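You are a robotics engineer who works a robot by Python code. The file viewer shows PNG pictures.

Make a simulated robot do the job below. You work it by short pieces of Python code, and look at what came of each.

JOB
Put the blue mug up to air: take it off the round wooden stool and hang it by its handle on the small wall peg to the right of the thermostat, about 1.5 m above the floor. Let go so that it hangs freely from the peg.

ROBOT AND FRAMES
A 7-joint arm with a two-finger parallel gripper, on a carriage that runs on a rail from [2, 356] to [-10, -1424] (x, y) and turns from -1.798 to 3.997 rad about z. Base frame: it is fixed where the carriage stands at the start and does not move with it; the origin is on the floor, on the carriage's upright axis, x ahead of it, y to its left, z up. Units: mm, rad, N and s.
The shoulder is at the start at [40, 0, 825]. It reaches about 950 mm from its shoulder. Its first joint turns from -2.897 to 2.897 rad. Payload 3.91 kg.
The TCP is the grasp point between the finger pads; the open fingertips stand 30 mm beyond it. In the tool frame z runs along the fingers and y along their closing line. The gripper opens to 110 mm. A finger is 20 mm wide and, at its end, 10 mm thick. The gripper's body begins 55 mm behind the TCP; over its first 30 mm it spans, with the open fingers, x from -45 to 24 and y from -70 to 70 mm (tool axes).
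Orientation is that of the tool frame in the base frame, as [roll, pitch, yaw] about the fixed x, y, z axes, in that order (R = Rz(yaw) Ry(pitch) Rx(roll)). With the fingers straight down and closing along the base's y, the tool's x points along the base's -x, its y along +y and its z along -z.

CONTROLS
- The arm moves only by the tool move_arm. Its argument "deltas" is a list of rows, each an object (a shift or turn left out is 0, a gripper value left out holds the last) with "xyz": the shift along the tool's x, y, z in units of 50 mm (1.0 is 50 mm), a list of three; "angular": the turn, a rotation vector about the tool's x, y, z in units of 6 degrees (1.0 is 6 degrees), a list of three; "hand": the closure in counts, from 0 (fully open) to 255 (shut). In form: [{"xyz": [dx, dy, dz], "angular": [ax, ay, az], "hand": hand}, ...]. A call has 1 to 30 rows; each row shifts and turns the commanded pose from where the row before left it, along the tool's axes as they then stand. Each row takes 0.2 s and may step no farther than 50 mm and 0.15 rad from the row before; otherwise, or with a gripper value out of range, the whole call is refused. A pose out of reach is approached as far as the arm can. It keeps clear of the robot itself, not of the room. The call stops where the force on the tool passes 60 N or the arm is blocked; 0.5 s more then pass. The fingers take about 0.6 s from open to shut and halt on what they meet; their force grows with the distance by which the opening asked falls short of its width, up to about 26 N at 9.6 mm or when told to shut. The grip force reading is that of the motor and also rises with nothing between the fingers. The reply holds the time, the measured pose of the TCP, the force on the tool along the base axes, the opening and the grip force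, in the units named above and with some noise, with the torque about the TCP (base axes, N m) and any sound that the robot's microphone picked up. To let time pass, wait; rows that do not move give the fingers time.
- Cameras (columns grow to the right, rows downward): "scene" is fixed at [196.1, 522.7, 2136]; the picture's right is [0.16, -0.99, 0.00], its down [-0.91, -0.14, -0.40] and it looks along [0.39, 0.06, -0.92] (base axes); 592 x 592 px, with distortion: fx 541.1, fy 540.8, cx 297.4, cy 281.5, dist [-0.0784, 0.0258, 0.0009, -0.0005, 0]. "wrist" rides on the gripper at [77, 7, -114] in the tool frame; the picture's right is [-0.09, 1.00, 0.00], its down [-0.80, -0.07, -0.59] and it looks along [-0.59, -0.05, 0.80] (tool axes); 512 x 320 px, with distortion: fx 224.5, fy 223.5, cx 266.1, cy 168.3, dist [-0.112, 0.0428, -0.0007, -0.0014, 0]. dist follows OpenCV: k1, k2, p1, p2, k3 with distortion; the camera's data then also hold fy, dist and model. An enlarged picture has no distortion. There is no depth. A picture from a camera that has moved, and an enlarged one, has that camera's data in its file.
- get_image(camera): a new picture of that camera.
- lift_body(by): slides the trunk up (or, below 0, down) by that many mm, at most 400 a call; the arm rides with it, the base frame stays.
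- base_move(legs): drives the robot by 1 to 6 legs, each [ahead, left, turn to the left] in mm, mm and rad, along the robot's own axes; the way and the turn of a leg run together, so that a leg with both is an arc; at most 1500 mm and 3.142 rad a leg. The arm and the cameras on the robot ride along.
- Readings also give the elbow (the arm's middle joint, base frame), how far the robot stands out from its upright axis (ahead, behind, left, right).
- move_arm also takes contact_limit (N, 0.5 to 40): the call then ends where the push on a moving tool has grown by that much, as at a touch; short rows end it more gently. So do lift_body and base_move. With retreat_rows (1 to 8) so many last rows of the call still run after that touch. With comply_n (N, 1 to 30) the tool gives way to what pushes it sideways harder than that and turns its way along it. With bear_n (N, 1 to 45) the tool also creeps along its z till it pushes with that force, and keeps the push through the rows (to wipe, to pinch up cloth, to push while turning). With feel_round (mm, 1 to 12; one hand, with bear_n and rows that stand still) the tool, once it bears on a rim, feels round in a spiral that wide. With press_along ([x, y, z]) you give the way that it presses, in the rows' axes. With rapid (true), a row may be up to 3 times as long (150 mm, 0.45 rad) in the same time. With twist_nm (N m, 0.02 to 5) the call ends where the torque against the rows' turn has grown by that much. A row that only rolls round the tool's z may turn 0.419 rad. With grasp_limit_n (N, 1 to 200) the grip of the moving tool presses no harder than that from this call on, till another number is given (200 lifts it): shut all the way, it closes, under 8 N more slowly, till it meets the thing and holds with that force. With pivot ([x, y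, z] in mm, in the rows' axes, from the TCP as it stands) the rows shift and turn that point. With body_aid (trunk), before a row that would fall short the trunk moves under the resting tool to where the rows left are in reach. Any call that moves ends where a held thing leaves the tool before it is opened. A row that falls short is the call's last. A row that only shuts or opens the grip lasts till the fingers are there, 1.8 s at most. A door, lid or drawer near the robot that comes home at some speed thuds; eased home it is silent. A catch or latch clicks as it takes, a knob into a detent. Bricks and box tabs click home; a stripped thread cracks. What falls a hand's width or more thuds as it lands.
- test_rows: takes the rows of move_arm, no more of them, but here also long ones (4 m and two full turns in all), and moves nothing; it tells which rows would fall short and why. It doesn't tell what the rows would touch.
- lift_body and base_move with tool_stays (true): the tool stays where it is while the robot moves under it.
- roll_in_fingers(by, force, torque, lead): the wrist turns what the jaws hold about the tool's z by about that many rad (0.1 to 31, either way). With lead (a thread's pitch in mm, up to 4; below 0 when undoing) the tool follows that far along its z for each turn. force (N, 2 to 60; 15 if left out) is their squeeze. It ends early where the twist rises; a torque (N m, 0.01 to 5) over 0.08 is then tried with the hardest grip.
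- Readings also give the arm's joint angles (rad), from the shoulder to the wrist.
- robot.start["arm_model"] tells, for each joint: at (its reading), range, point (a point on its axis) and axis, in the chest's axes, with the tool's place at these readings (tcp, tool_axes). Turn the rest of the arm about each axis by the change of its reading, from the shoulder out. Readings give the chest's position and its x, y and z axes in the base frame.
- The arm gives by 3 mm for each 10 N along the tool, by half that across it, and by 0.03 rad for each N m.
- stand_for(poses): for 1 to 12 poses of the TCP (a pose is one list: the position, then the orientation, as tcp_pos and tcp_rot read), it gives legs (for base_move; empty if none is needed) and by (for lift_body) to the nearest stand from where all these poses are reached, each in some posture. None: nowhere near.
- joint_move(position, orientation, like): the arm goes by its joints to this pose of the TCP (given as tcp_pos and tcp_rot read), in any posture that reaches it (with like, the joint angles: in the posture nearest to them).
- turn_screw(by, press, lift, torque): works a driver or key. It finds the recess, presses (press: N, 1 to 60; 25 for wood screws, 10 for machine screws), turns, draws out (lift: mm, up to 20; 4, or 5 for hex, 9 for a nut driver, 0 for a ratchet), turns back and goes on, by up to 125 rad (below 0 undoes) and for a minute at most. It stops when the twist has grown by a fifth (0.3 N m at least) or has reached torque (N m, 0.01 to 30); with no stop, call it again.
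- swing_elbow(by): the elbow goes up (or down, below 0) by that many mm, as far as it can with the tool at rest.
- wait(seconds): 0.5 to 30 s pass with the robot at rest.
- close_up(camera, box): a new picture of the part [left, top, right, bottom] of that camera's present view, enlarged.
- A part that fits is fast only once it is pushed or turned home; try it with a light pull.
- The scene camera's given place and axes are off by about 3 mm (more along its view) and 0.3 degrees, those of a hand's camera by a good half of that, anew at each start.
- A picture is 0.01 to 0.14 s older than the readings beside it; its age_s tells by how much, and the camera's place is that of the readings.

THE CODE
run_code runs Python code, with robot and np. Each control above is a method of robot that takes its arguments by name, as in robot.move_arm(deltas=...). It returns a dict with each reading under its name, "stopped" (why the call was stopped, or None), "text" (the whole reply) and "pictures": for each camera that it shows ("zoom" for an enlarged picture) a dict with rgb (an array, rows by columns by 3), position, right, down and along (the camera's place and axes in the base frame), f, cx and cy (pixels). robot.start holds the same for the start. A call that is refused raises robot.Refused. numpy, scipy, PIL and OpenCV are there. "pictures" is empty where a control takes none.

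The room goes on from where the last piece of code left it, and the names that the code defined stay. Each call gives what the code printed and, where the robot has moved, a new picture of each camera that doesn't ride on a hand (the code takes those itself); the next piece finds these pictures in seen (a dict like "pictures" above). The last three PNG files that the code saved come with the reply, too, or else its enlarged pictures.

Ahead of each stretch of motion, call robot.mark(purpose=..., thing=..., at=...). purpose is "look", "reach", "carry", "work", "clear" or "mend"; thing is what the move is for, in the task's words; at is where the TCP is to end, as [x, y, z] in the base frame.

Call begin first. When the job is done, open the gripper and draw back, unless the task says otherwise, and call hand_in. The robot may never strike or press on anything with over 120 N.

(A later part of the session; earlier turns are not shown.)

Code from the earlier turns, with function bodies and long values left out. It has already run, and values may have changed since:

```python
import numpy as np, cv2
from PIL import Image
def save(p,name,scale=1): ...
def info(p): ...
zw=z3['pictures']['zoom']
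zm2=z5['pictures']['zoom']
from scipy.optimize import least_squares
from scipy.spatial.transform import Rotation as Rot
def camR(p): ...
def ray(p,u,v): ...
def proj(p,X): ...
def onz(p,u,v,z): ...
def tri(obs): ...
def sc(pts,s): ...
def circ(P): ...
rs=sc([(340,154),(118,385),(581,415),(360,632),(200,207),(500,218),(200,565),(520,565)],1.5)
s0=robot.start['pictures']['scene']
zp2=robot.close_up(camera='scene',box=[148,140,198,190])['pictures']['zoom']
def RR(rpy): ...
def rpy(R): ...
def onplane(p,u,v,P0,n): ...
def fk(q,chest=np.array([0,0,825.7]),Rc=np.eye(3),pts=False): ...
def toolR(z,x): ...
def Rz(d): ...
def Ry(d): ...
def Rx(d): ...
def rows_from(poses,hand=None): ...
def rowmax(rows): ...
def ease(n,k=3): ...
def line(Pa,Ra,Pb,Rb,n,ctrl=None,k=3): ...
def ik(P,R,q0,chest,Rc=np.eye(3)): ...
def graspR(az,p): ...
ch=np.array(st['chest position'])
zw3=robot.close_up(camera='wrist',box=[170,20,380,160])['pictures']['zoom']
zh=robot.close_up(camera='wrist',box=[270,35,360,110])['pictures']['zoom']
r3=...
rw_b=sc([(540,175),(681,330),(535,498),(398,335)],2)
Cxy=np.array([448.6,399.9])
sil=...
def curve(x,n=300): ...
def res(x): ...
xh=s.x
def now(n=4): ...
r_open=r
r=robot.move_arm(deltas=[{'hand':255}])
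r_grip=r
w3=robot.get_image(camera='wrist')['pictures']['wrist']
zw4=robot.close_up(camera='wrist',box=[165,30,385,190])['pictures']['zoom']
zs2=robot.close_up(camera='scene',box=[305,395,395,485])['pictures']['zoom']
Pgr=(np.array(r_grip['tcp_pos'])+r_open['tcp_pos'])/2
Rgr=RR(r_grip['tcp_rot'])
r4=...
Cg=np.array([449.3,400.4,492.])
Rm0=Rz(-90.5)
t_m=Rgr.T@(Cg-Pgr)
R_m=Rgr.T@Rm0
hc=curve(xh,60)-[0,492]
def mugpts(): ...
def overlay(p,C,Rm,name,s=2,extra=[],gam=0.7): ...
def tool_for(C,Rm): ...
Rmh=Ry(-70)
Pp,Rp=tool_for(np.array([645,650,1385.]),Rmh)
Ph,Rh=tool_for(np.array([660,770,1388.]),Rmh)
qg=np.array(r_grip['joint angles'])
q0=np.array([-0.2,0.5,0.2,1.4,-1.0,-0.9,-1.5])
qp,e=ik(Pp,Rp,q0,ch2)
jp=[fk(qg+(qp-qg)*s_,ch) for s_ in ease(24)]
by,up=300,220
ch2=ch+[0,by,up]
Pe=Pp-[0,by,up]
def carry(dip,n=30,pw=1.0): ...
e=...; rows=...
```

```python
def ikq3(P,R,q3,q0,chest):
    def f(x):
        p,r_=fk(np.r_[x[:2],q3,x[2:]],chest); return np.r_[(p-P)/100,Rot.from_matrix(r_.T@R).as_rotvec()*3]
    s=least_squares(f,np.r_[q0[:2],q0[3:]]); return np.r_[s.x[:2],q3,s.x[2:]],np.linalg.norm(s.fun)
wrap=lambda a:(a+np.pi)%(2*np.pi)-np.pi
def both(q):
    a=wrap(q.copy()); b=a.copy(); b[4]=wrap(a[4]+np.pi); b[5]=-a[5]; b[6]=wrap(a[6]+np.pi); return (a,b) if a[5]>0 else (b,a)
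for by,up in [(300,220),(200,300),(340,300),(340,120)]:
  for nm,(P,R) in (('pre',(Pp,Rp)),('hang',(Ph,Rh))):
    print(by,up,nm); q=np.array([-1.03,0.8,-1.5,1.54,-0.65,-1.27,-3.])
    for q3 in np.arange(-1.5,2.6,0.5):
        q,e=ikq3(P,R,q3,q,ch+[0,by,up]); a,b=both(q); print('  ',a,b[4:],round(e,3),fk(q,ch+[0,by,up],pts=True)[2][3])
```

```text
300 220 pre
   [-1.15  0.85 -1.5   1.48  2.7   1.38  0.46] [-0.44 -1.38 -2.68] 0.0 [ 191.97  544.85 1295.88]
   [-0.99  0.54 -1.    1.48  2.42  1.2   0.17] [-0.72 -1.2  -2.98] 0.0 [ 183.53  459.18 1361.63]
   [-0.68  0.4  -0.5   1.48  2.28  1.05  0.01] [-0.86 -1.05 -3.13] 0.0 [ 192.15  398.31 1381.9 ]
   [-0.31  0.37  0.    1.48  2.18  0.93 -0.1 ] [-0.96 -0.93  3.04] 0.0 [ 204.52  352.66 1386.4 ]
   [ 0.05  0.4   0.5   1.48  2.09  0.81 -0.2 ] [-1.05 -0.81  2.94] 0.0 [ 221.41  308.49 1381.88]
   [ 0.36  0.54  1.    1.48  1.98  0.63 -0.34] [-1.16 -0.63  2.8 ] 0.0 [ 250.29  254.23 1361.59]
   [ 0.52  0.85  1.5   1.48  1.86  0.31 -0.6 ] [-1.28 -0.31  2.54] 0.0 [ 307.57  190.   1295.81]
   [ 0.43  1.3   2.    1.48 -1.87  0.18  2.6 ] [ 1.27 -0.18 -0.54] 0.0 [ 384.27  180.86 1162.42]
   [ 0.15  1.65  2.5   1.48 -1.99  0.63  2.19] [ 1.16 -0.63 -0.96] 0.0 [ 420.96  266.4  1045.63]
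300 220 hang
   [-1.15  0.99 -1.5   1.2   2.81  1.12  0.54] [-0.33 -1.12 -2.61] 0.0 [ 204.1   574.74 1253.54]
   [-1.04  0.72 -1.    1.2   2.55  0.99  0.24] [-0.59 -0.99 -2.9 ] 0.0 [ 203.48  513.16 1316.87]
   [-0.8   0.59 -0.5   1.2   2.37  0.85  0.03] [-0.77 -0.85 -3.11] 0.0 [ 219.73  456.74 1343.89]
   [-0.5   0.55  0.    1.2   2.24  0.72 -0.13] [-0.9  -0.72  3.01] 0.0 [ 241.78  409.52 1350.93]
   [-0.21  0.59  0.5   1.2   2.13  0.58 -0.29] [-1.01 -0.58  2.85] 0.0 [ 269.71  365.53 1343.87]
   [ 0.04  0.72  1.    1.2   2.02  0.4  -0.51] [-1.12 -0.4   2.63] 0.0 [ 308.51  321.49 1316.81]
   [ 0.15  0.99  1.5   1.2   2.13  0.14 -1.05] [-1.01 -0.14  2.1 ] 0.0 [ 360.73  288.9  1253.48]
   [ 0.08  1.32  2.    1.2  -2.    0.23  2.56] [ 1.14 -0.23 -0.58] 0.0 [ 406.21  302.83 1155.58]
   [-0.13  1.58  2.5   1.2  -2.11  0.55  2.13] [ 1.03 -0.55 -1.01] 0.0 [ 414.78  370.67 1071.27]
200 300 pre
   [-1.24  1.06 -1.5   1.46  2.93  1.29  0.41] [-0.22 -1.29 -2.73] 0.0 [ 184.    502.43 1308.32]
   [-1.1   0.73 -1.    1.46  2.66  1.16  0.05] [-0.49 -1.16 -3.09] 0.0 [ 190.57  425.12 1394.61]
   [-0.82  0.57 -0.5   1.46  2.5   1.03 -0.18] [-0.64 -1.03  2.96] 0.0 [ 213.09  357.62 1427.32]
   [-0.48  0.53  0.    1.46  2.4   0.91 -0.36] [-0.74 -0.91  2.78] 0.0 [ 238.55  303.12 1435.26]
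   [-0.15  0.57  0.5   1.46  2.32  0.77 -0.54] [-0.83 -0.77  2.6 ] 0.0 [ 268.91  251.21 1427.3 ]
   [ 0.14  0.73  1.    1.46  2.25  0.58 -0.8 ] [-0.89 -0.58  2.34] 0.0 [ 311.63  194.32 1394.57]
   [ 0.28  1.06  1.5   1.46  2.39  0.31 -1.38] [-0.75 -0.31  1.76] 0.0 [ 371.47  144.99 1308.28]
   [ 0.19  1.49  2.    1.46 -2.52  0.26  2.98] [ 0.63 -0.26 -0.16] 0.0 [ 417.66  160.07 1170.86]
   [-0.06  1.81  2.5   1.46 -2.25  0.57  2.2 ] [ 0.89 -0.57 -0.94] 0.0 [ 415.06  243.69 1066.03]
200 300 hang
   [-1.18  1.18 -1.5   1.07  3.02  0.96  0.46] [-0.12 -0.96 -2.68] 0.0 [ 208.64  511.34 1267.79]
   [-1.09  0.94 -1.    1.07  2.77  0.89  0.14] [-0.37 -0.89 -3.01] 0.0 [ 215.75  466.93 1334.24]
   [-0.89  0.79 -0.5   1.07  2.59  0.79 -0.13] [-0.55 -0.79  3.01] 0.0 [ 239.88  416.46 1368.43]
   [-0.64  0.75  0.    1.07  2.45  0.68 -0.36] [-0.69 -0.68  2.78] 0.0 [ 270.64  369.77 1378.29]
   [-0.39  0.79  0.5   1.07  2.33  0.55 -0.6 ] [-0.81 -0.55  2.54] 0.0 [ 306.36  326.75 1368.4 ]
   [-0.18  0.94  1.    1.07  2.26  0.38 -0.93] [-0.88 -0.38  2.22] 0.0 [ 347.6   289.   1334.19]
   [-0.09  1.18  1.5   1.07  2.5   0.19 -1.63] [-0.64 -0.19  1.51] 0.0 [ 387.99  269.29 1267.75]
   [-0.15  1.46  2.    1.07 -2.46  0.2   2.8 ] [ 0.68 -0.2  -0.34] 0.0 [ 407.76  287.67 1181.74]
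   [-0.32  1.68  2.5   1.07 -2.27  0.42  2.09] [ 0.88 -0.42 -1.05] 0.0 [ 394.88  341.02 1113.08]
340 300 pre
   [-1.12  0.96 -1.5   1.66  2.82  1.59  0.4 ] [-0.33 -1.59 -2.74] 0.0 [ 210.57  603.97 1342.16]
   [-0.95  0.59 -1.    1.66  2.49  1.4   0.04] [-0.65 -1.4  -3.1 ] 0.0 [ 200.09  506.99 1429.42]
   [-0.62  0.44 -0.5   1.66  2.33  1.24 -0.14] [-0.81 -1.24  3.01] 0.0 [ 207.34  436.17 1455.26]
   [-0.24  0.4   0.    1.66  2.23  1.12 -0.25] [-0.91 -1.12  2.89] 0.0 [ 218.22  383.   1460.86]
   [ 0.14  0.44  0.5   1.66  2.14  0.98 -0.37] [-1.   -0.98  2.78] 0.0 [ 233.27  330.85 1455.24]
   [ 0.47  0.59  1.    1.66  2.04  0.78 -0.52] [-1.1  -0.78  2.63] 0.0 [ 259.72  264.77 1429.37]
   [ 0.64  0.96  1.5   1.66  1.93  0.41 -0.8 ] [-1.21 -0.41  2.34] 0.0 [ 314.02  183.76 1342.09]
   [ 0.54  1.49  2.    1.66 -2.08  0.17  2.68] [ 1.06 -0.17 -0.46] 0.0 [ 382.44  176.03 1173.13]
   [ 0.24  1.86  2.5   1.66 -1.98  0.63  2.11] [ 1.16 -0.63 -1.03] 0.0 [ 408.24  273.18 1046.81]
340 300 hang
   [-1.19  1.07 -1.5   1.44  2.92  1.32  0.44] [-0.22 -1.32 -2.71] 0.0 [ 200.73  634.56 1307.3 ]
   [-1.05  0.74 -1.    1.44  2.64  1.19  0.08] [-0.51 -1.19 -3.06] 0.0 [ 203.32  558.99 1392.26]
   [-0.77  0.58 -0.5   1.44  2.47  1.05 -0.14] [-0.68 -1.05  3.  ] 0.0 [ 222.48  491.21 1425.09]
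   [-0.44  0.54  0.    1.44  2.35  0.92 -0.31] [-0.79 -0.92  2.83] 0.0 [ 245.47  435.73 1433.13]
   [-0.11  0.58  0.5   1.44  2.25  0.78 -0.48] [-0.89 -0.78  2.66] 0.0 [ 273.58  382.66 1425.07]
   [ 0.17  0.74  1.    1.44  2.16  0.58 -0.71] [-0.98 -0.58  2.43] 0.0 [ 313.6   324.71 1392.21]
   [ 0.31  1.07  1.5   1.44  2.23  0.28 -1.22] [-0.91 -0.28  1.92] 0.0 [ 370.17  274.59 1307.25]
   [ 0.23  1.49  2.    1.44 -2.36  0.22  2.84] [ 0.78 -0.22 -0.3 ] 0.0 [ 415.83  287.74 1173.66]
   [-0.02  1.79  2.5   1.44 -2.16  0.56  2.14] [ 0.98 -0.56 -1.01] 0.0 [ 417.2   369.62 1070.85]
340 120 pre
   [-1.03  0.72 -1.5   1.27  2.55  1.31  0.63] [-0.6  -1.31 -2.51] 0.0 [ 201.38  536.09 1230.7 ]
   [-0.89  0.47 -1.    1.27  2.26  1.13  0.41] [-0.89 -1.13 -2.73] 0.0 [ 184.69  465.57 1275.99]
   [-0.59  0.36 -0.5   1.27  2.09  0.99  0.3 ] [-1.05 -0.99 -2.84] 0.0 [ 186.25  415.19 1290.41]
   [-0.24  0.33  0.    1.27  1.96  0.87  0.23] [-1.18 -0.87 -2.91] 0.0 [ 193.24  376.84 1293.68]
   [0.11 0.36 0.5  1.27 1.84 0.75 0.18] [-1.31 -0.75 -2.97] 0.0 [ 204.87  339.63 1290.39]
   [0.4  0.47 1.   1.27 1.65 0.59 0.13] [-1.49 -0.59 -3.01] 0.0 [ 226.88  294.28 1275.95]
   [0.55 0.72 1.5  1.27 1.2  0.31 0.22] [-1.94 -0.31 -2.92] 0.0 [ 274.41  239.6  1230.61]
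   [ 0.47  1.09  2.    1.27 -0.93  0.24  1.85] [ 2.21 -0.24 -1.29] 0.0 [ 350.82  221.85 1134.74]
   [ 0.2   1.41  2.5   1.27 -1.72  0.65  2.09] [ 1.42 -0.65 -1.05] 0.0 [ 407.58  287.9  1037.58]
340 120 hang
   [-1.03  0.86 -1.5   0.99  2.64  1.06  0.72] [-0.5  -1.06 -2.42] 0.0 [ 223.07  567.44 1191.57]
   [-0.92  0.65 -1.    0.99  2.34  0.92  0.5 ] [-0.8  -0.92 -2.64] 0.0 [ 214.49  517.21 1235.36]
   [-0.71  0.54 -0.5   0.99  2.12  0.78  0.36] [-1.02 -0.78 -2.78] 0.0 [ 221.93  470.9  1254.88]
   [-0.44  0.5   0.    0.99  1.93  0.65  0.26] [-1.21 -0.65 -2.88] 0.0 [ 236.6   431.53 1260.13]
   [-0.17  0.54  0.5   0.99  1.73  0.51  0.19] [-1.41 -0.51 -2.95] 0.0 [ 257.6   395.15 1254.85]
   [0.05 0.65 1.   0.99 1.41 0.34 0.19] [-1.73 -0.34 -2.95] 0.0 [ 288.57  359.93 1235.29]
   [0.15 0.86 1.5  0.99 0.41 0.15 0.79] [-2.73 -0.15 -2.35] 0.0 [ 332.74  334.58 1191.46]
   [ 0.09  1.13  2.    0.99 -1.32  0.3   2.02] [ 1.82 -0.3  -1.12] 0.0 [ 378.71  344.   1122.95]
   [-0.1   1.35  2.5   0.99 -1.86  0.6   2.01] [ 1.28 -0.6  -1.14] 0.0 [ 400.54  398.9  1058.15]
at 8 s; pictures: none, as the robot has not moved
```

```python
cam_t=Rgr.T@(w3['position']-np.array(r_grip['tcp_pos'])); cam_R=Rgr.T@camR(w3)
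def wcam(P,R):
    c=dict(w3); M=R@cam_R; c.update(position=P+R@cam_t,right=M[:,0],down=M[:,1],along=M[:,2]); return c
print('stool feet',onz(s0,377,490,0),onz(s0,293,495,0),'base edge',onz(s0,445,535,100),onz(s0,445,535,250))
pb=sc([(250,570)],2)[0]; pt=sc([(1068,600)],2)[0]
for yw in (805,815,825):
    B=onplane(zp2,*pb,[0,yw,0],np.array([0,1,0])); T=onplane(zp2,*pt,B,np.array([1,0,0])); print(B,T)
    for C in ([645,650,1385],[640,650,1365],[655,660,1375],[640,640,1385]):
        P,R=tool_for(np.array(C,float),Ry(-68)); print('   ',C,proj(wcam(P,R),[B+[5,-6,0],T+[5,-6,0]]).ravel())
by,up=335,130
Pp,Rp=tool_for(np.array([650,650,1375.]),Ry(-68))
qp,e=ikq3(Pp,Rp,-0.45,np.array([-0.59,0.36,-0.5,1.27,-1.05,-0.99,-2.84]),ch+[0,by,up]); print(qp,e)
for s_ in np.linspace(0,1,11):
    P,R,o=fk(qg+(qp-qg)*s_,ch+[0,0,up],pts=True); print(P,R[:,2],(R@R_m)[:,2],o[3],o[5])
```

```text
stool feet [320.   241.88   0.  ] [254.9  548.39   0.  ] base edge [200.55   4.68 100.  ] [200.22  42.85 250.  ]
[ 640.87  805.   1465.4 ] [ 640.87  749.29 1474.28]
    [645, 650, 1385] [258.04   4.6  294.26  16.04]
    [640, 650, 1365] [274.98  -3.49 313.32   6.82]
    [655, 660, 1375] [266.18  -8.74 306.58   1.45]
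    [640, 640, 1385] [255.86   6.25 290.07  17.36]
[ 656.63  815.   1441.64] [ 656.63  757.32 1450.84]
    [645, 650, 1385] [243.72  28.91 275.84  43.3 ]
    [640, 650, 1365] [259.51  21.09 293.63  34.35]
    [655, 660, 1375] [250.33  18.13 285.8   31.84]
    [640, 640, 1385] [242.24  29.54 272.76  43.37]
[ 672.38  825.   1417.89] [ 672.38  765.34 1427.4 ]
    [645, 650, 1385] [231.5   49.81 260.24  66.53]
    [640, 650, 1365] [246.24  42.24 276.88  57.83]
    [655, 660, 1375] [236.91  40.96 268.4   57.4 ]
    [640, 640, 1385] [230.55  49.68 258.02  65.69]
[-0.57  0.36 -0.45  1.3  -1.05 -0.97 -2.86] 1.0190563127636312e-11
[434.92 407.43 628.23] [ 0.84 -0.43 -0.34] [ 0. -0.  1.] [ 235.88  322.04 1014.83] [263.15 494.92 697.97]
[485.25 420.32 650.43] [ 0.8  -0.36 -0.49] [0.18 0.01 0.98] [ 247.73  305.79 1050.3 ] [321.74 493.75 749.92]
[534.11 434.17 684.39] [ 0.77 -0.24 -0.6 ] [0.31 0.04 0.95] [ 256.49  286.42 1085.06] [377.1  483.69 806.54]
[580.93 446.92 732.  ] [ 0.75 -0.09 -0.66] [0.37 0.07 0.92] [ 261.83  264.33 1118.79] [427.77 464.69 867.09]
[624.23 455.82 794.34] [ 0.74  0.09 -0.67] [0.36 0.12 0.92] [ 263.46  239.95 1151.16] [472.32 436.95 930.7 ]
[661.53 457.85 871.33] [ 0.74  0.28 -0.61] [0.27 0.17 0.95] [ 261.17  213.76 1181.84] [509.4  400.9  996.39]
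[689.6  450.22 961.43] [ 0.74  0.45 -0.5 ] [0.09 0.18 0.98] [ 254.83  186.26 1210.52] [ 537.79  357.26 1063.11]
[ 704.78  430.89 1061.55] [ 0.72  0.6  -0.33] [-0.16  0.17  0.97] [ 244.37  158.01 1236.9 ] [ 556.41  306.94 1129.72]
[ 703.59  398.98 1167.11] [ 0.68  0.72 -0.14] [-0.45  0.12  0.89] [ 229.82  129.55 1260.69] [ 564.43  251.07 1195.06]
[ 683.31  355.02 1272.41] [0.6  0.8  0.07] [-0.72  0.06  0.69] [ 211.28  101.42 1281.64] [ 561.21  190.99 1257.96]
[ 642.62  300.94 1371.16] [0.47 0.84 0.26] [-0.93  0.    0.37] [ 188.93   74.18 1299.49] [ 546.43  128.13 1317.24]
at 8 s; pictures: none, as the robot has not moved
```

```python
by,up=335,140
Pp,Rp=tool_for(np.array([632,650,1393.]),Ry(-68))
qp,e=ikq3(Pp,Rp,-0.5,qp,ch+[0,by,up]); print(qp,e)
Pe=Pp-[0.7,by,0]
robot.mark(purpose='carry',thing='blue mug',at=[float(x) for x in Pp])
r=robot.lift_body(by=up); print(r['text'])
w4=robot.get_image(camera='wrist')['pictures']['wrist']; save(w4,'w4.png',2)
if r['stopped'] is None and 75<r['finger_gap']<81:
    r=robot.joint_move(position=[float(x) for x in Pe],orientation=[float(x) for x in rpy(Rp)],like=[float(x) for x in qp]); print(r['text'])
    w5=robot.get_image(camera='wrist')['pictures']['wrist']; save(w5,'w5.png',2)
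```

```text
[-0.63  0.31 -0.5   1.35 -1.06 -0.97 -2.86] 1.3027176410229874e-10
time_s: 10.3
tcp_pos: [435.2, 407.5, 607.1]
tcp_rot: [-3.111, -1.224, -0.503]
ft_force: [-0.4, -0.2, 0.1]
ft_torque: [0.03, 0.02, 0.02]
finger_gap: 0.1
finger_force: 18.2
joint angles: [-0.993, 1.302, 0.215, 1.477, -1.564, 1.424, -0.374]
elbow: [239.3, 319.3, 990.9]
trunk travel left (down, up): [-371.0, 219.0]
robot x, y, heading: [1.0, 0.5, 0.005]
stands out: [467.0, 209.0, 567.0, 1635.0]
chest position: [0.0, 0.2, 925.7]
chest axes: [[1.0, 0.0, 0.0003], [0.0, 1.0, 0.0004], [-0.0003, -0.0004, 1.0]]
stopped: the held thing left the tool; the commanded pose is now the measured one
at 10 s; pictures: scene, w4.png
```

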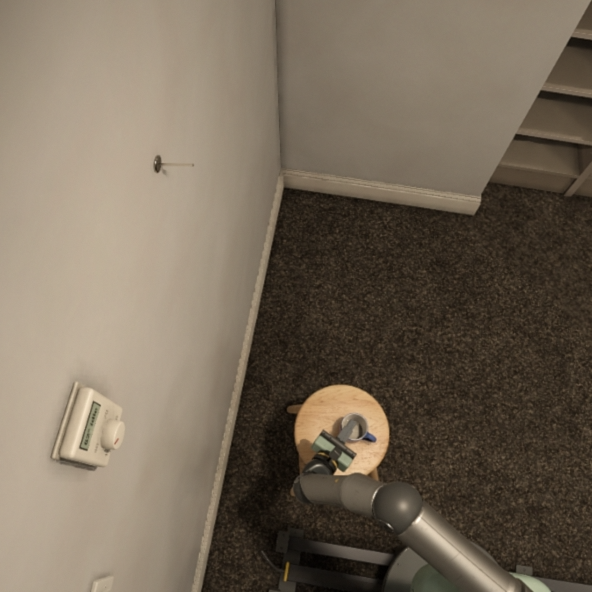

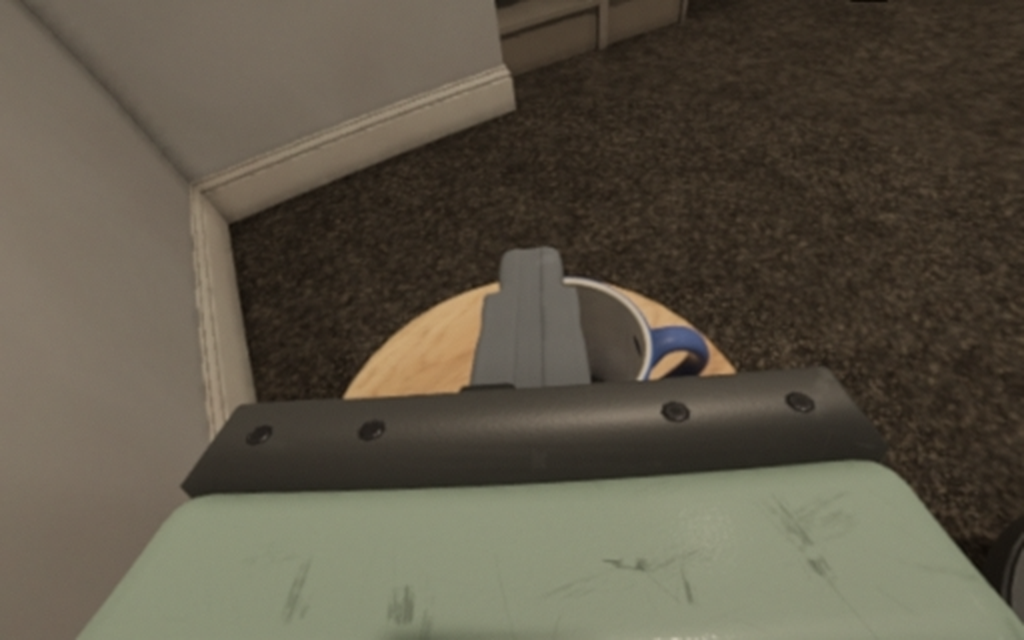

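```python
r_slip=r
zs3=robot.close_up(camera='scene',box=[305,395,395,485])['pictures']['zoom']; save(zs3,'zs.png',1.5)
zw5=robot.close_up(camera='wrist',box=[250,120,380,200])['pictures']['zoom']; save(zw5,'zw5.png',2.5)
zs4=robot.close_up(camera='scene',box=[334,406,386,458])['pictures']['zoom']; save(zs4,'zs4.png',1.5)
```

```text
at 10 s; pictures: zs.png, zw5.png, zs4.png
```

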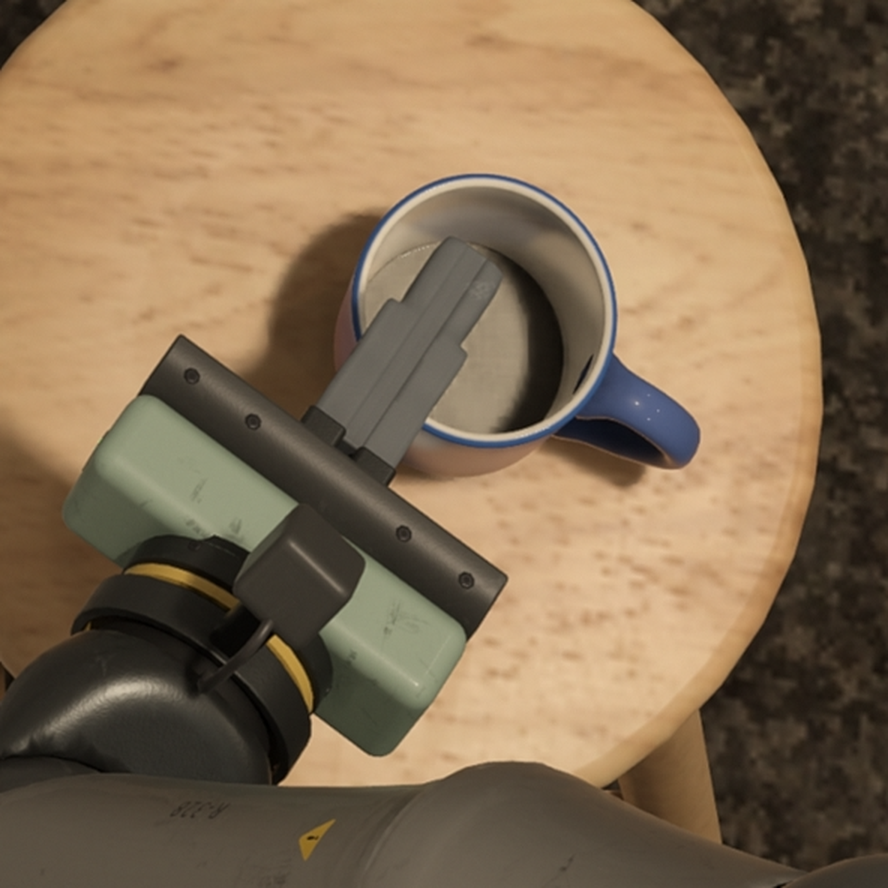

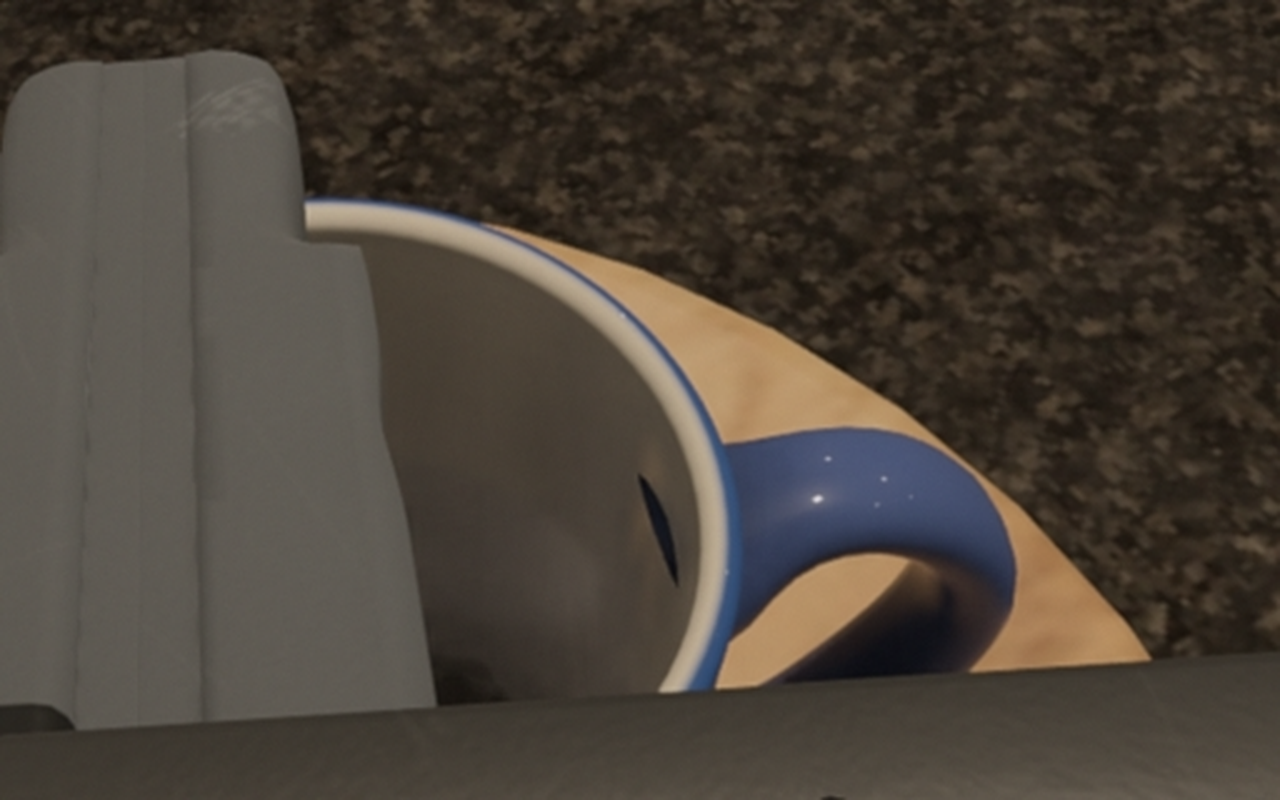

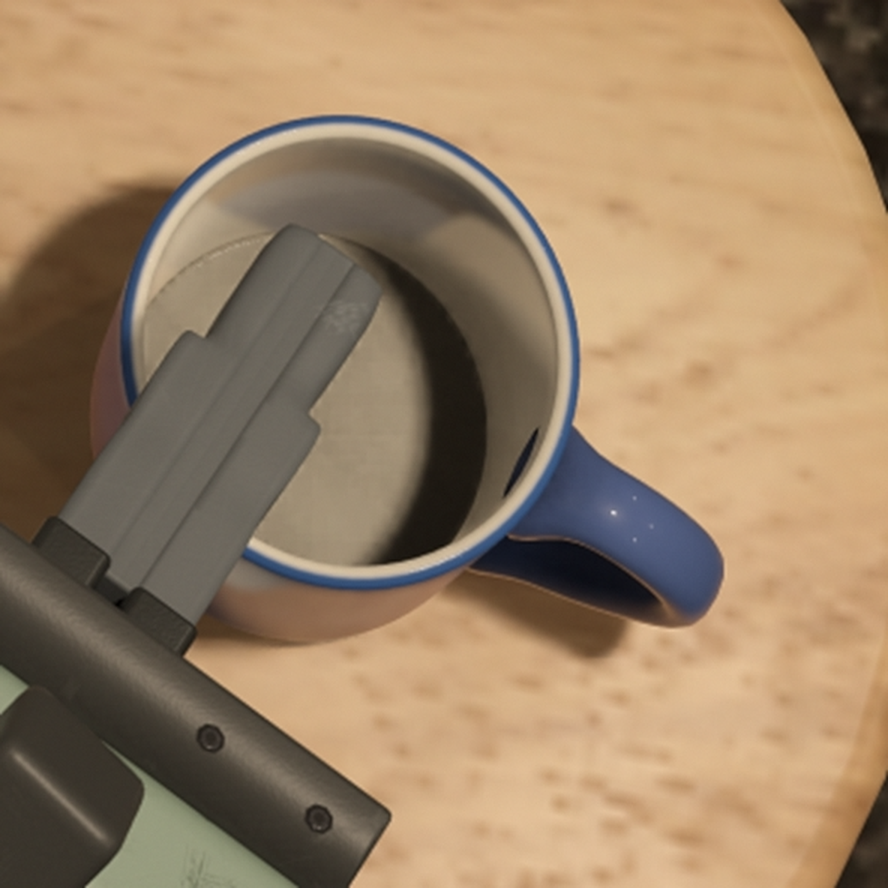

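```python
rs4=sc([(340,115),(121,345),(580,350),(365,591),(190,175),(500,180),(530,515),(260,563)],1.5)
c_old=circ([onz(zm2,u,v,542) for u,v in rs]); c_new=circ([onz(zs4,u,v,542) for u,v in rs4]); print(c_old,c_new,c_new-c_old)
Cxy2=Cxy+(c_new-c_old)[:2]; print(Cxy2)
for uv in sc([(575,427),(510,535),(650,487),(600,558),(718,590)],1.5):
    d=onz(zs4,*uv,528)[:2]-c_new[:2]; print(d,np.degrees(np.arctan2(d[1],d[0])))
r5=sc([(310,201),(420,210),(540,257),(640,335),(700,425),(726,510),(722,600),(692,688)],2.5)
for z in (541,542,543,544): print(z,circ([onz(zw5,u,v,z) for u,v in r5]))
for al,p in [(10,20),(10,12),(5,15)]:
    Rt=graspR(-al,p); Rm_=Rt.T@Rz(-90); tm_=np.array([0,0,3.])-11*Rm_[:,2]
    for by,up in [(335,140),(335,220),(280,220)]:
        out=[]
        for C in ([645,650,1385],[660,770,1386]):
            R=Ry(-70)@Rm_.T; P=np.array(C)-R@tm_
            q,e=ikq3(P,R,-0.3,qp,ch+[0,by,up]); out.append(q)
        print(al,p,by,up,*out)
    for C in ([645,650,1385],[660,650,1360],[660,680,1386],[630,650,1370]):
        P=np.array(C)-R@tm_; c=wcam(P,R); print('   ',C,proj(c,[[661,809,1442],[661,751,1451]]).ravel())
    rim=proj(c,np.array(C)+mugpts()[0]@Ry(-70).T); print('   rim',rim.min(0),rim.max(0),'hang pt',proj(c,np.array(C)+Ry(-70)@[63,0,20]))
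```

```text
[439.83 411.79  39.8    0.22] [452.1  395.72  39.83   0.31] [ 12.27 -16.07   0.03   0.09]
[460.87 383.83]
[ -4.58 -40.92] -96.38594380462479
[-24.39 -31.74] -127.54793481531189
[-12.61 -54.8 ] -102.95704059525822
[-25.79 -47.48] -118.51021161287544
[-27.93 -68.11] -112.2942663867613
541 [459.41 385.13  40.35   0.12]
542 [458.84 385.43  40.12   0.11]
543 [458.28 385.72  39.89   0.11]
544 [457.71 386.02  39.66   0.11]
10 20 335 140 [-0.42  0.39 -0.3   1.08 -1.48 -1.03 -2.64] [-0.56  0.6  -0.3   0.74 -1.57 -0.85 -2.46]
10 20 335 220 [-0.45  0.37 -0.3   1.34 -1.35 -1.04 -2.92] [-0.6   0.54 -0.3   1.08 -1.35 -0.85 -2.82]
10 20 280 220 [-0.53  0.41 -0.3   1.27 -1.33 -0.95 -2.9 ] [-0.66  0.63 -0.3   0.93 -1.38 -0.76 -2.74]
    [645, 650, 1385] [289.31  36.69 314.76  59.82]
    [660, 650, 1360] [306.42  12.01 337.08  32.43]
    [660, 680, 1386] [291.52  37.44 321.54  64.59]
    [630, 650, 1370] [305.71  41.79 332.78  65.1 ]
   rim [180.01  63.38] [341.9  176.94] hang pt [[363.26 127.22]]
10 12 335 140 [-0.38  0.47 -0.3   1.   -1.39 -1.18 -2.67] [-0.51  0.69 -0.3   0.62 -1.45 -0.99 -2.49]
10 12 335 220 [-0.41  0.44 -0.3   1.26 -1.3  -1.21 -2.92] [-0.56  0.61 -0.3   1.   -1.29 -1.01 -2.83]
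10 12 280 220 [-0.49  0.48 -0.3   1.2  -1.29 -1.11 -2.91] [-0.61  0.7  -0.3   0.84 -1.31 -0.92 -2.76]
    [645, 650, 1385] [289.63  57.36 313.71  75.13]
    [660, 650, 1360] [305.24  34.83 333.96  49.23]
    [660, 680, 1386] [291.52  55.87 319.96  76.29]
    [630, 650, 1370] [305.17  62.39 331.1   80.64]
   rim [181.63  67.14] [339.48 156.85] hang pt [[362.08 127.67]]
5 15 335 140 [-0.38  0.47 -0.3   0.93 -1.52 -1.17 -2.58] [-0.49  0.73 -0.3   0.49 -1.62 -1.01 -2.33]
5 15 335 220 [-0.41  0.43 -0.3   1.22 -1.43 -1.17 -2.85] [-0.55  0.6  -0.3   0.95 -1.44 -0.98 -2.72]
5 15 280 220 [-0.49  0.47 -0.3   1.16 -1.43 -1.08 -2.82] [-0.61  0.7  -0.3   0.77 -1.48 -0.9  -2.63]
    [645, 650, 1385] [302.48  49.97 324.84  71.13]
    [660, 650, 1360] [319.97  27.06 347.56  45.18]
    [660, 680, 1386] [303.59  49.44 329.88  74.04]
    [630, 650, 1370] [318.46  55.76 342.85  77.47]
   rim [180.98  65.58] [340.39 164.46] hang pt [[366.29 133.27]]
at 10 s; pictures: none, as the robot has not moved
```

```python
Cxy2=np.array([459.5,384.8]); az2=-111.5
Rg=graspR(az2+90-10,18); Pg=np.r_[Cxy2,503.]-2*Rg[:,2]; Ppre=Pg-70*Rg[:,2]
cur=(np.array(r_slip['tcp_pos']),RR(r_slip['tcp_rot']))
path=line(*cur,Ppre,Rg,9,ctrl=[368,442,592.])
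for P,R in path:
    tip=P+R@[-10,0,30]; print(P,round(np.linalg.norm(tip[:2]-Cxy2),1),tip[2].round(1))
robot.mark(purpose='mend',thing='blue mug',at=[float(x) for x in Pg])
r=robot.move_arm(deltas=rows_from(path,37)); print(Ppre,r['text']); r_pre=r
zw6=robot.close_up(camera='wrist',box=[180,40,390,180])['pictures']['zoom']; save(zw6,'zw6.png',2.5)
zh2=robot.close_up(camera='wrist',box=[280,60,390,145])['pictures']['zoom']; save({'rgb':np.clip((np.asarray(zh2['rgb'])/255.)**0.6*255,0,255)},'zh.png',3)
overlay(zw6,np.r_[Cxy2,492],Rz(az2),'o.png',2.5)
```

```text
[435.2 407.5 607.1] 11.7 587.5
[429.77 410.28 605.75] 16.1 586.2
[419.97 415.25 602.52] 25.8 583.0
[407.87 421.25 596.32] 38.6 576.9
[396.62 426.54 585.55] 50.5 566.3
[390.93 428.72 571.91] 56.3 552.8
[390.83 427.79 555.4 ] 55.8 536.4
[394.4  425.06 541.13] 51.2 522.2
[398.53 422.27 530.72] 46.1 511.9
[401.11 420.58 525.25] 43.0 506.5
[401.11 420.58 525.25] time_s: 12.5
tcp_pos: [402.3, 421.9, 524.1]
tcp_rot: [3.139, -1.252, -0.542]
ft_force: [0.1, 0.0, -0.5]
ft_torque: [0.04, -0.05, -0.03]
finger_gap: 94.2
finger_force: 0.0
joint angles: [-1.075, 1.541, 0.209, 1.211, -1.478, 1.491, -0.379]
elbow: [214.6, 340.3, 900.7]
joints allow a turn about the tool's z of: [3.316, -2.618]
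trunk travel left (down, up): [-371.0, 219.0]
robot x, y, heading: [1.1, 0.5, 0.005]
stands out: [459.0, 209.0, 587.0, 1635.0]
chest position: [0.8, 0.6, 925.7]
chest axes: [[1.0, 0.0, 0.0], [0.0, 1.0, -0.0001], [0.0, 0.0001, 1.0]]
at 13 s; pictures: scene, zw6.png, zh.png, o.png
```

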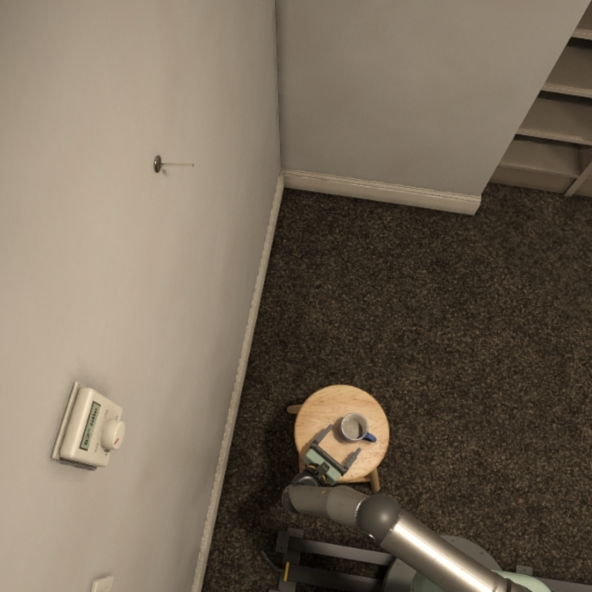

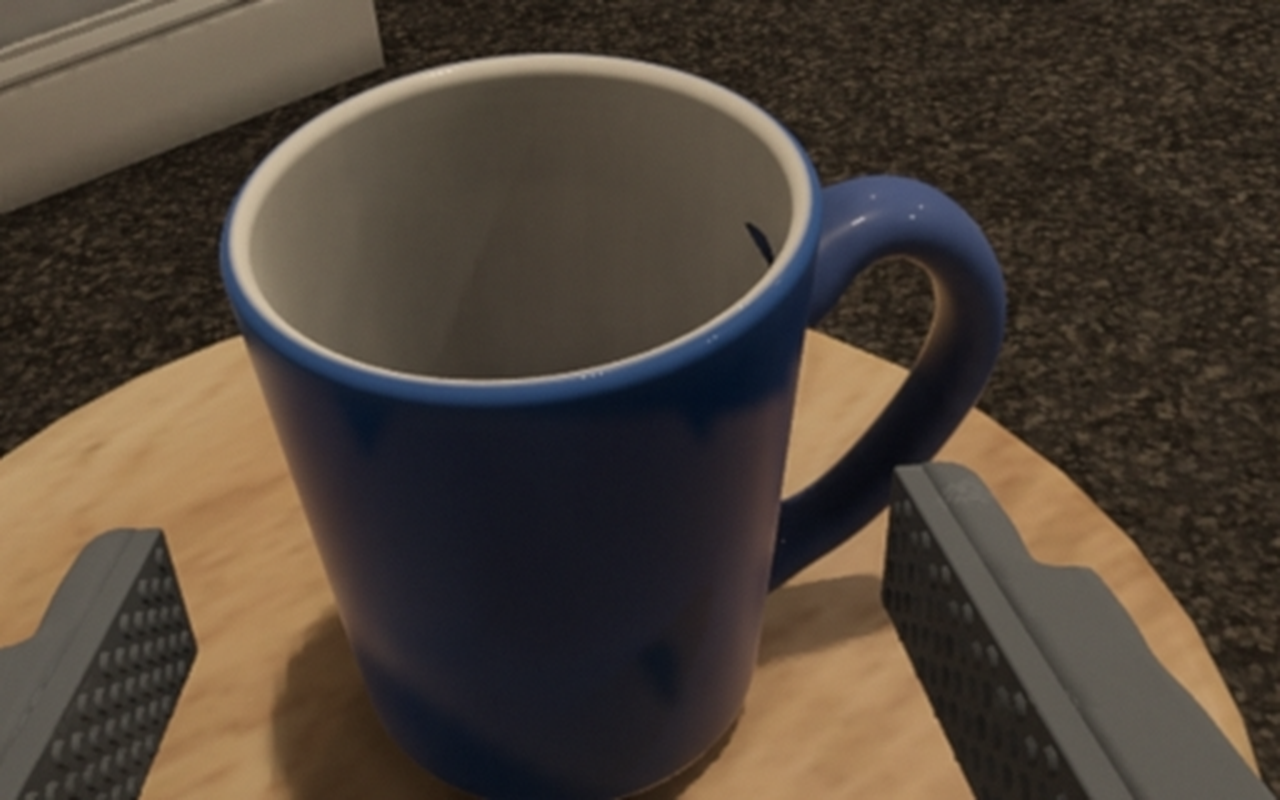

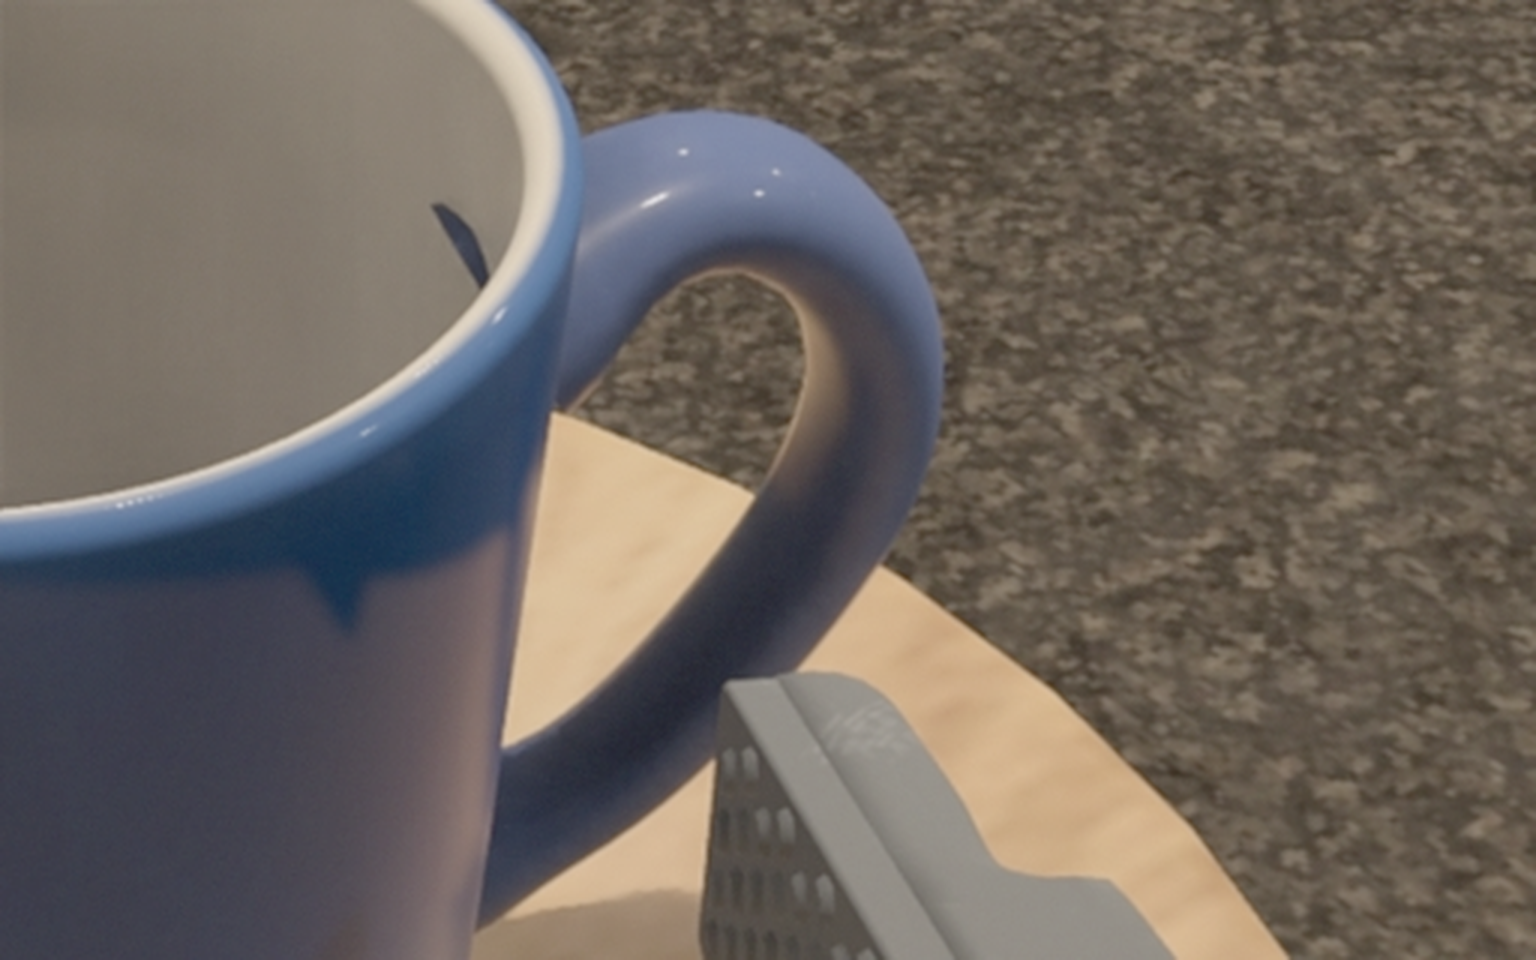

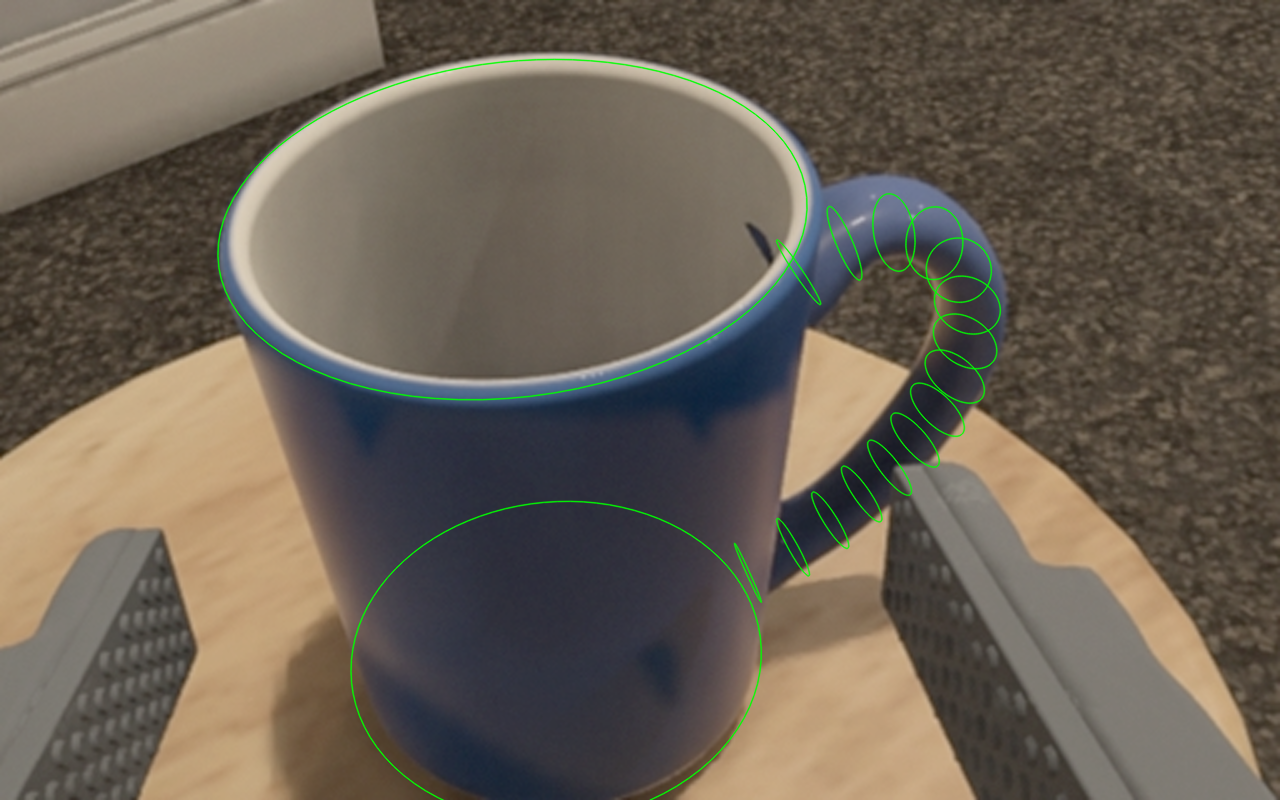

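```python
r6=sc([(228,250),(248,185),(320,115),(430,68),(550,53),(680,70),(770,115),(812,195),(790,265),(720,325),(600,370),(480,386),(370,373),(280,330)],2.5)
for z in (541,542,543,544): print(z,circ([onz(zw6,u,v,z) for u,v in r6]),circ([onz(zw5,u,v,z) for u,v in r5]))
ZR=542.3
cs_={id(zh):circ([onz(zw3,u,v,ZR) for u,v in r3]),id(zw4):circ([onz(zw4,u,v,ZR) for u,v in r4]),id(zw5):circ([onz(zw5,u,v,ZR) for u,v in r5]),id(zh2):circ([onz(zw6,u,v,ZR) for u,v in r6]),id(zw):circ([onz(zw,u,v,ZR) for u,v in rw_b]),id(zm2):c_old,id(zs4):c_new}
print(list(cs_.values()))
sil2=[(p,u,v,0) for p,u,v in sil]
sil2+=[(zw4,u,v,0) for u,v in sc([(960,174),(1010,190),(1050,225),(1072,290),(1058,370),(1020,435),(985,485),(976,275),(977,310),(965,355),(948,390)],2.5)]
sil2+=[(zm2,u,v,0) for u,v in sc([(630,407),(680,417),(730,434),(762,490),(735,533),(680,539),(610,538)],1.5)]
sil2+=[(zs4,u,v,1) for u,v in sc([(620,470),(670,502),(710,538),(723,580),(690,625),(620,615),(550,591)],1.5)]
sil2+=[(zw5,u,v,1) for u,v in sc([(790,434),(850,428),(920,440),(980,483),(1015,570),(1003,630),(810,570),(860,553),(900,558),(880,600),(830,647),(785,675)],2.5)]
sil2+=[(zh2,u,v,1) for u,v in sc([(640,118),(710,110),(790,127),(860,180),(915,255),(943,370),(925,480),(880,570),(810,655),(690,777),(600,845),(520,900),(640,325),(690,280),(740,270),(790,300),(805,360),(785,445),(730,535),(660,620),(590,695),(530,738)],3)]
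def res2(x):
    a,b=x[9:11]; c=curve(x); C=np.c_[c[:,0],np.zeros(len(c)),c[:,1]]; out=[]
    for p,u,v,k in sil2:
        az=x[8] if k==0 else x[11]; h=np.array([np.cos(az),np.sin(az),0]); n=np.array([-h[1],h[0],0]); M=np.array([h,n*b/a,[0,0,1]])
        o=M@(p['position']-np.r_[cs_[id(p)][:2],0]); d=M@ray(p,u,v); d/=np.linalg.norm(d)
        out.append(np.linalg.norm(np.cross(C-o,d),axis=1).min()-b)
    return np.r_[out,0.05*np.diff(x[:8],2)]
s=least_squares(res2,np.r_[xh,np.radians(az2)]); xh2=s.x; print(xh2,np.degrees(xh2[[8,11]]),np.std(s.fun))
cc=curve(xh2,25); T=np.gradient(cc,axis=0); T/=np.linalg.norm(T,axis=1)[:,None]; inn=cc-xh2[10]*np.c_[-T[:,1],T[:,0]]
print(np.c_[cc,inn,np.linalg.norm(inn-[4,491],axis=1)])
C6=cs_[id(zh2)][:2]
for uv in sc([(221,255),(245,340),(290,470),(335,600),(370,690),(823,200),(805,335),(782,495),(765,620),(752,690)],2.5):
    d=ray(zw6,*uv); o=zw6['position']; t=((C6-o[:2])@d[:2])/(d[:2]@d[:2]); X=o+t*d; print('body r,z',np.linalg.norm(X[:2]-C6).round(1),X[2].round(1))
```

```text
541 [463.97 380.88  39.79   0.25] [459.41 385.13  40.35   0.12]
542 [462.5  381.71  39.36   0.24] [458.84 385.43  40.12   0.11]
543 [461.03 382.54  38.93   0.24] [458.28 385.72  39.89   0.11]
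544 [459.55 383.37  38.5    0.24] [457.71 386.02  39.66   0.11]
[array([449.74, 399.02,  39.01,   0.36]), array([449.97, 399.81,  39.88,   0.39]), array([458.67, 385.52,  40.05,   0.11]), array([462.06, 381.96,  39.23,   0.24]), array([449.41, 401.51,  38.46,   0.06]), array([439.83, 411.79,  39.8 ,   0.22]), array([452.1 , 395.72,  39.83,   0.31])]
[ 16.83  27.89  36.72  35.29  31.67  32.13  35.98  42.32  -1.56 -18.21
   0.07  -1.9 ] [ -89.64 -109.08] 0.07544377074397346
[[ 39.08 516.57  39.14 516.53  43.43]
 [ 41.36 519.62  41.41 519.57  47.07]
 [ 44.45 522.39  44.5  522.33  51.2 ]
 [ 48.36 524.8   48.39 524.74  55.76]
 [ 53.08 526.75  53.1  526.68  60.69]
 [ 58.5  527.87  58.5  527.79  65.76]
 [ 64.08 527.51  64.06 527.44  70.26]
 [ 68.98 525.27  68.94 525.21  73.4 ]
 [ 72.44 521.31  72.38 521.28  74.78]
 [ 74.42 516.43  74.35 516.41  74.8 ]
 [ 75.23 511.28  75.16 511.27  73.99]
 [ 75.29 506.25  75.22 506.25  72.83]
 [ 74.77 501.43  74.7  501.44  71.47]
 [ 73.83 496.87  73.76 496.88  70.  ]
 [ 72.58 492.52  72.51 492.54  68.53]
 [ 71.06 488.33  70.99 488.36  67.05]
 [ 69.22 484.29  69.15 484.32  65.49]
 [ 66.97 480.4   66.91 480.44  63.79]
 [ 64.27 476.73  64.21 476.78  61.87]
 [ 61.11 473.34  61.05 473.39  59.71]
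 [ 57.55 470.13  57.5  470.18  57.41]
 [ 53.62 466.97  53.57 467.03  55.06]
 [ 49.21 463.74  49.17 463.8   52.73]
 [ 44.15 460.56  44.12 460.63  50.32]
 [ 38.31 457.84  38.28 457.91  47.65]]
body r,z 40.2 545.0
body r,z 40.6 532.2
body r,z 40.2 508.1
body r,z 39.7 477.5
body r,z 38.6 450.4
body r,z 40.6 543.6
body r,z 40.5 523.0
body r,z 40.0 491.9
body r,z 39.6 460.3
body r,z 38.7 438.4
at 13 s; pictures: none, as the robot has not moved
```

```python
ZR=543.8
cs_={id(zh):circ([onz(zw3,u,v,ZR) for u,v in r3]),id(zw4):circ([onz(zw4,u,v,ZR) for u,v in r4]),id(zw5):circ([onz(zw5,u,v,ZR) for u,v in r5]),id(zh2):circ([onz(zw6,u,v,ZR) for u,v in r6]),id(zw):circ([onz(zw,u,v,ZR) for u,v in rw_b]),id(zm2):c_old,id(zs4):c_new}
def res3(x):
    o=res2(x); o[:len(sil2)]*=4.5/x[10]; return np.r_[o,0.5*(x[9]-7.2),0.5*(x[10]-4.5)]
s=least_squares(res3,np.r_[xh,np.radians(az2)],loss='soft_l1'); xh2=s.x; print(xh2,np.degrees(xh2[[8,11]]),np.std(s.fun)); print(s.fun)
cc=curve(xh2,25); T=np.gradient(cc,axis=0); T/=np.linalg.norm(T,axis=1)[:,None]; inn=cc-xh2[10]*np.c_[-T[:,1],T[:,0]]
print(np.c_[cc,inn,np.linalg.norm(inn-[4,491],axis=1)]); print(cs_[id(zh2)])
```

```text
[18.6  31.35 32.52 30.86 28.55 27.9  32.16 38.11 -1.58  7.07  4.7  -1.93] [ -90.58 -110.47] 0.3990278786976499
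[-0.17 -0.62 -0.54 -0.18  0.13  0.14 -0.17 -0.47 -0.31 -0.21 -0.22 -0.05
  0.09  0.32  0.36  0.23  0.19  0.02  0.19 -0.6  -0.29 -0.01  0.01 -0.62
 -0.46 -0.51  0.06  0.03 -0.17  0.3   0.8   1.01  0.56  0.57 -0.26 -0.43
 -0.55 -0.54  0.16  0.02 -0.05 -0.75 -0.28 -0.23 -0.15  0.03 -0.16 -0.29
 -0.67 -0.48 -0.29 -0.06  0.6   0.59  0.9   1.1   0.93  0.64 -0.17 -0.65
 -0.56 -0.19 -0.45 -0.31  0.46  0.07 -0.22 -0.58 -0.27  0.2   0.39  0.29
 -0.09  0.1  -0.06  0.11  0.72  0.03  0.09  0.04 -0.03  0.02  0.21  0.06
 -0.4  -0.09 -0.58 -0.14 -0.03  0.08  0.25  0.08 -0.07  0.1 ]
[[ 38.77 518.32  42.88 516.04  46.25]
 [ 41.25 522.81  45.01 519.99  50.23]
 [ 44.9  526.51  47.71 522.74  54.02]
 [ 49.4  528.87  50.8  524.38  57.49]
 [ 54.19 529.42  53.82 524.73  60.17]
 [ 58.67 528.15  56.69 523.89  62.11]
 [ 62.51 525.56  59.46 521.99  63.53]
 [ 65.66 522.16  61.96 519.27  64.49]
 [ 68.16 518.32  64.04 516.08  65.06]
 [ 69.99 514.19  65.56 512.63  65.25]
 [ 71.13 509.89  66.51 509.03  65.06]
 [ 71.6  505.55  66.9  505.39  64.53]
 [ 71.44 501.29  66.76 501.78  63.68]
 [ 70.71 497.17  66.15 498.27  62.57]
 [ 69.5  493.27  65.1  494.91  61.23]
 [ 67.89 489.61  63.69 491.71  59.69]
 [ 65.96 486.17  61.96 488.64  58.01]
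 [ 63.76 482.92  59.96 485.68  56.21]
 [ 61.34 479.8   57.71 482.79  54.34]
 [ 58.67 476.74  55.21 479.92  52.4 ]
 [ 55.7  473.68  52.43 477.06  50.4 ]
 [ 52.34 470.6   49.28 474.18  48.31]
 [ 48.46 467.5   45.71 471.31  46.13]
 [ 43.94 464.53  41.64 468.63  43.79]
 [ 38.68 462.03  36.66 466.27  40.96]]
[459.85 383.2   38.58   0.24]
at 13 s; pictures: none, as the robot has not moved
```

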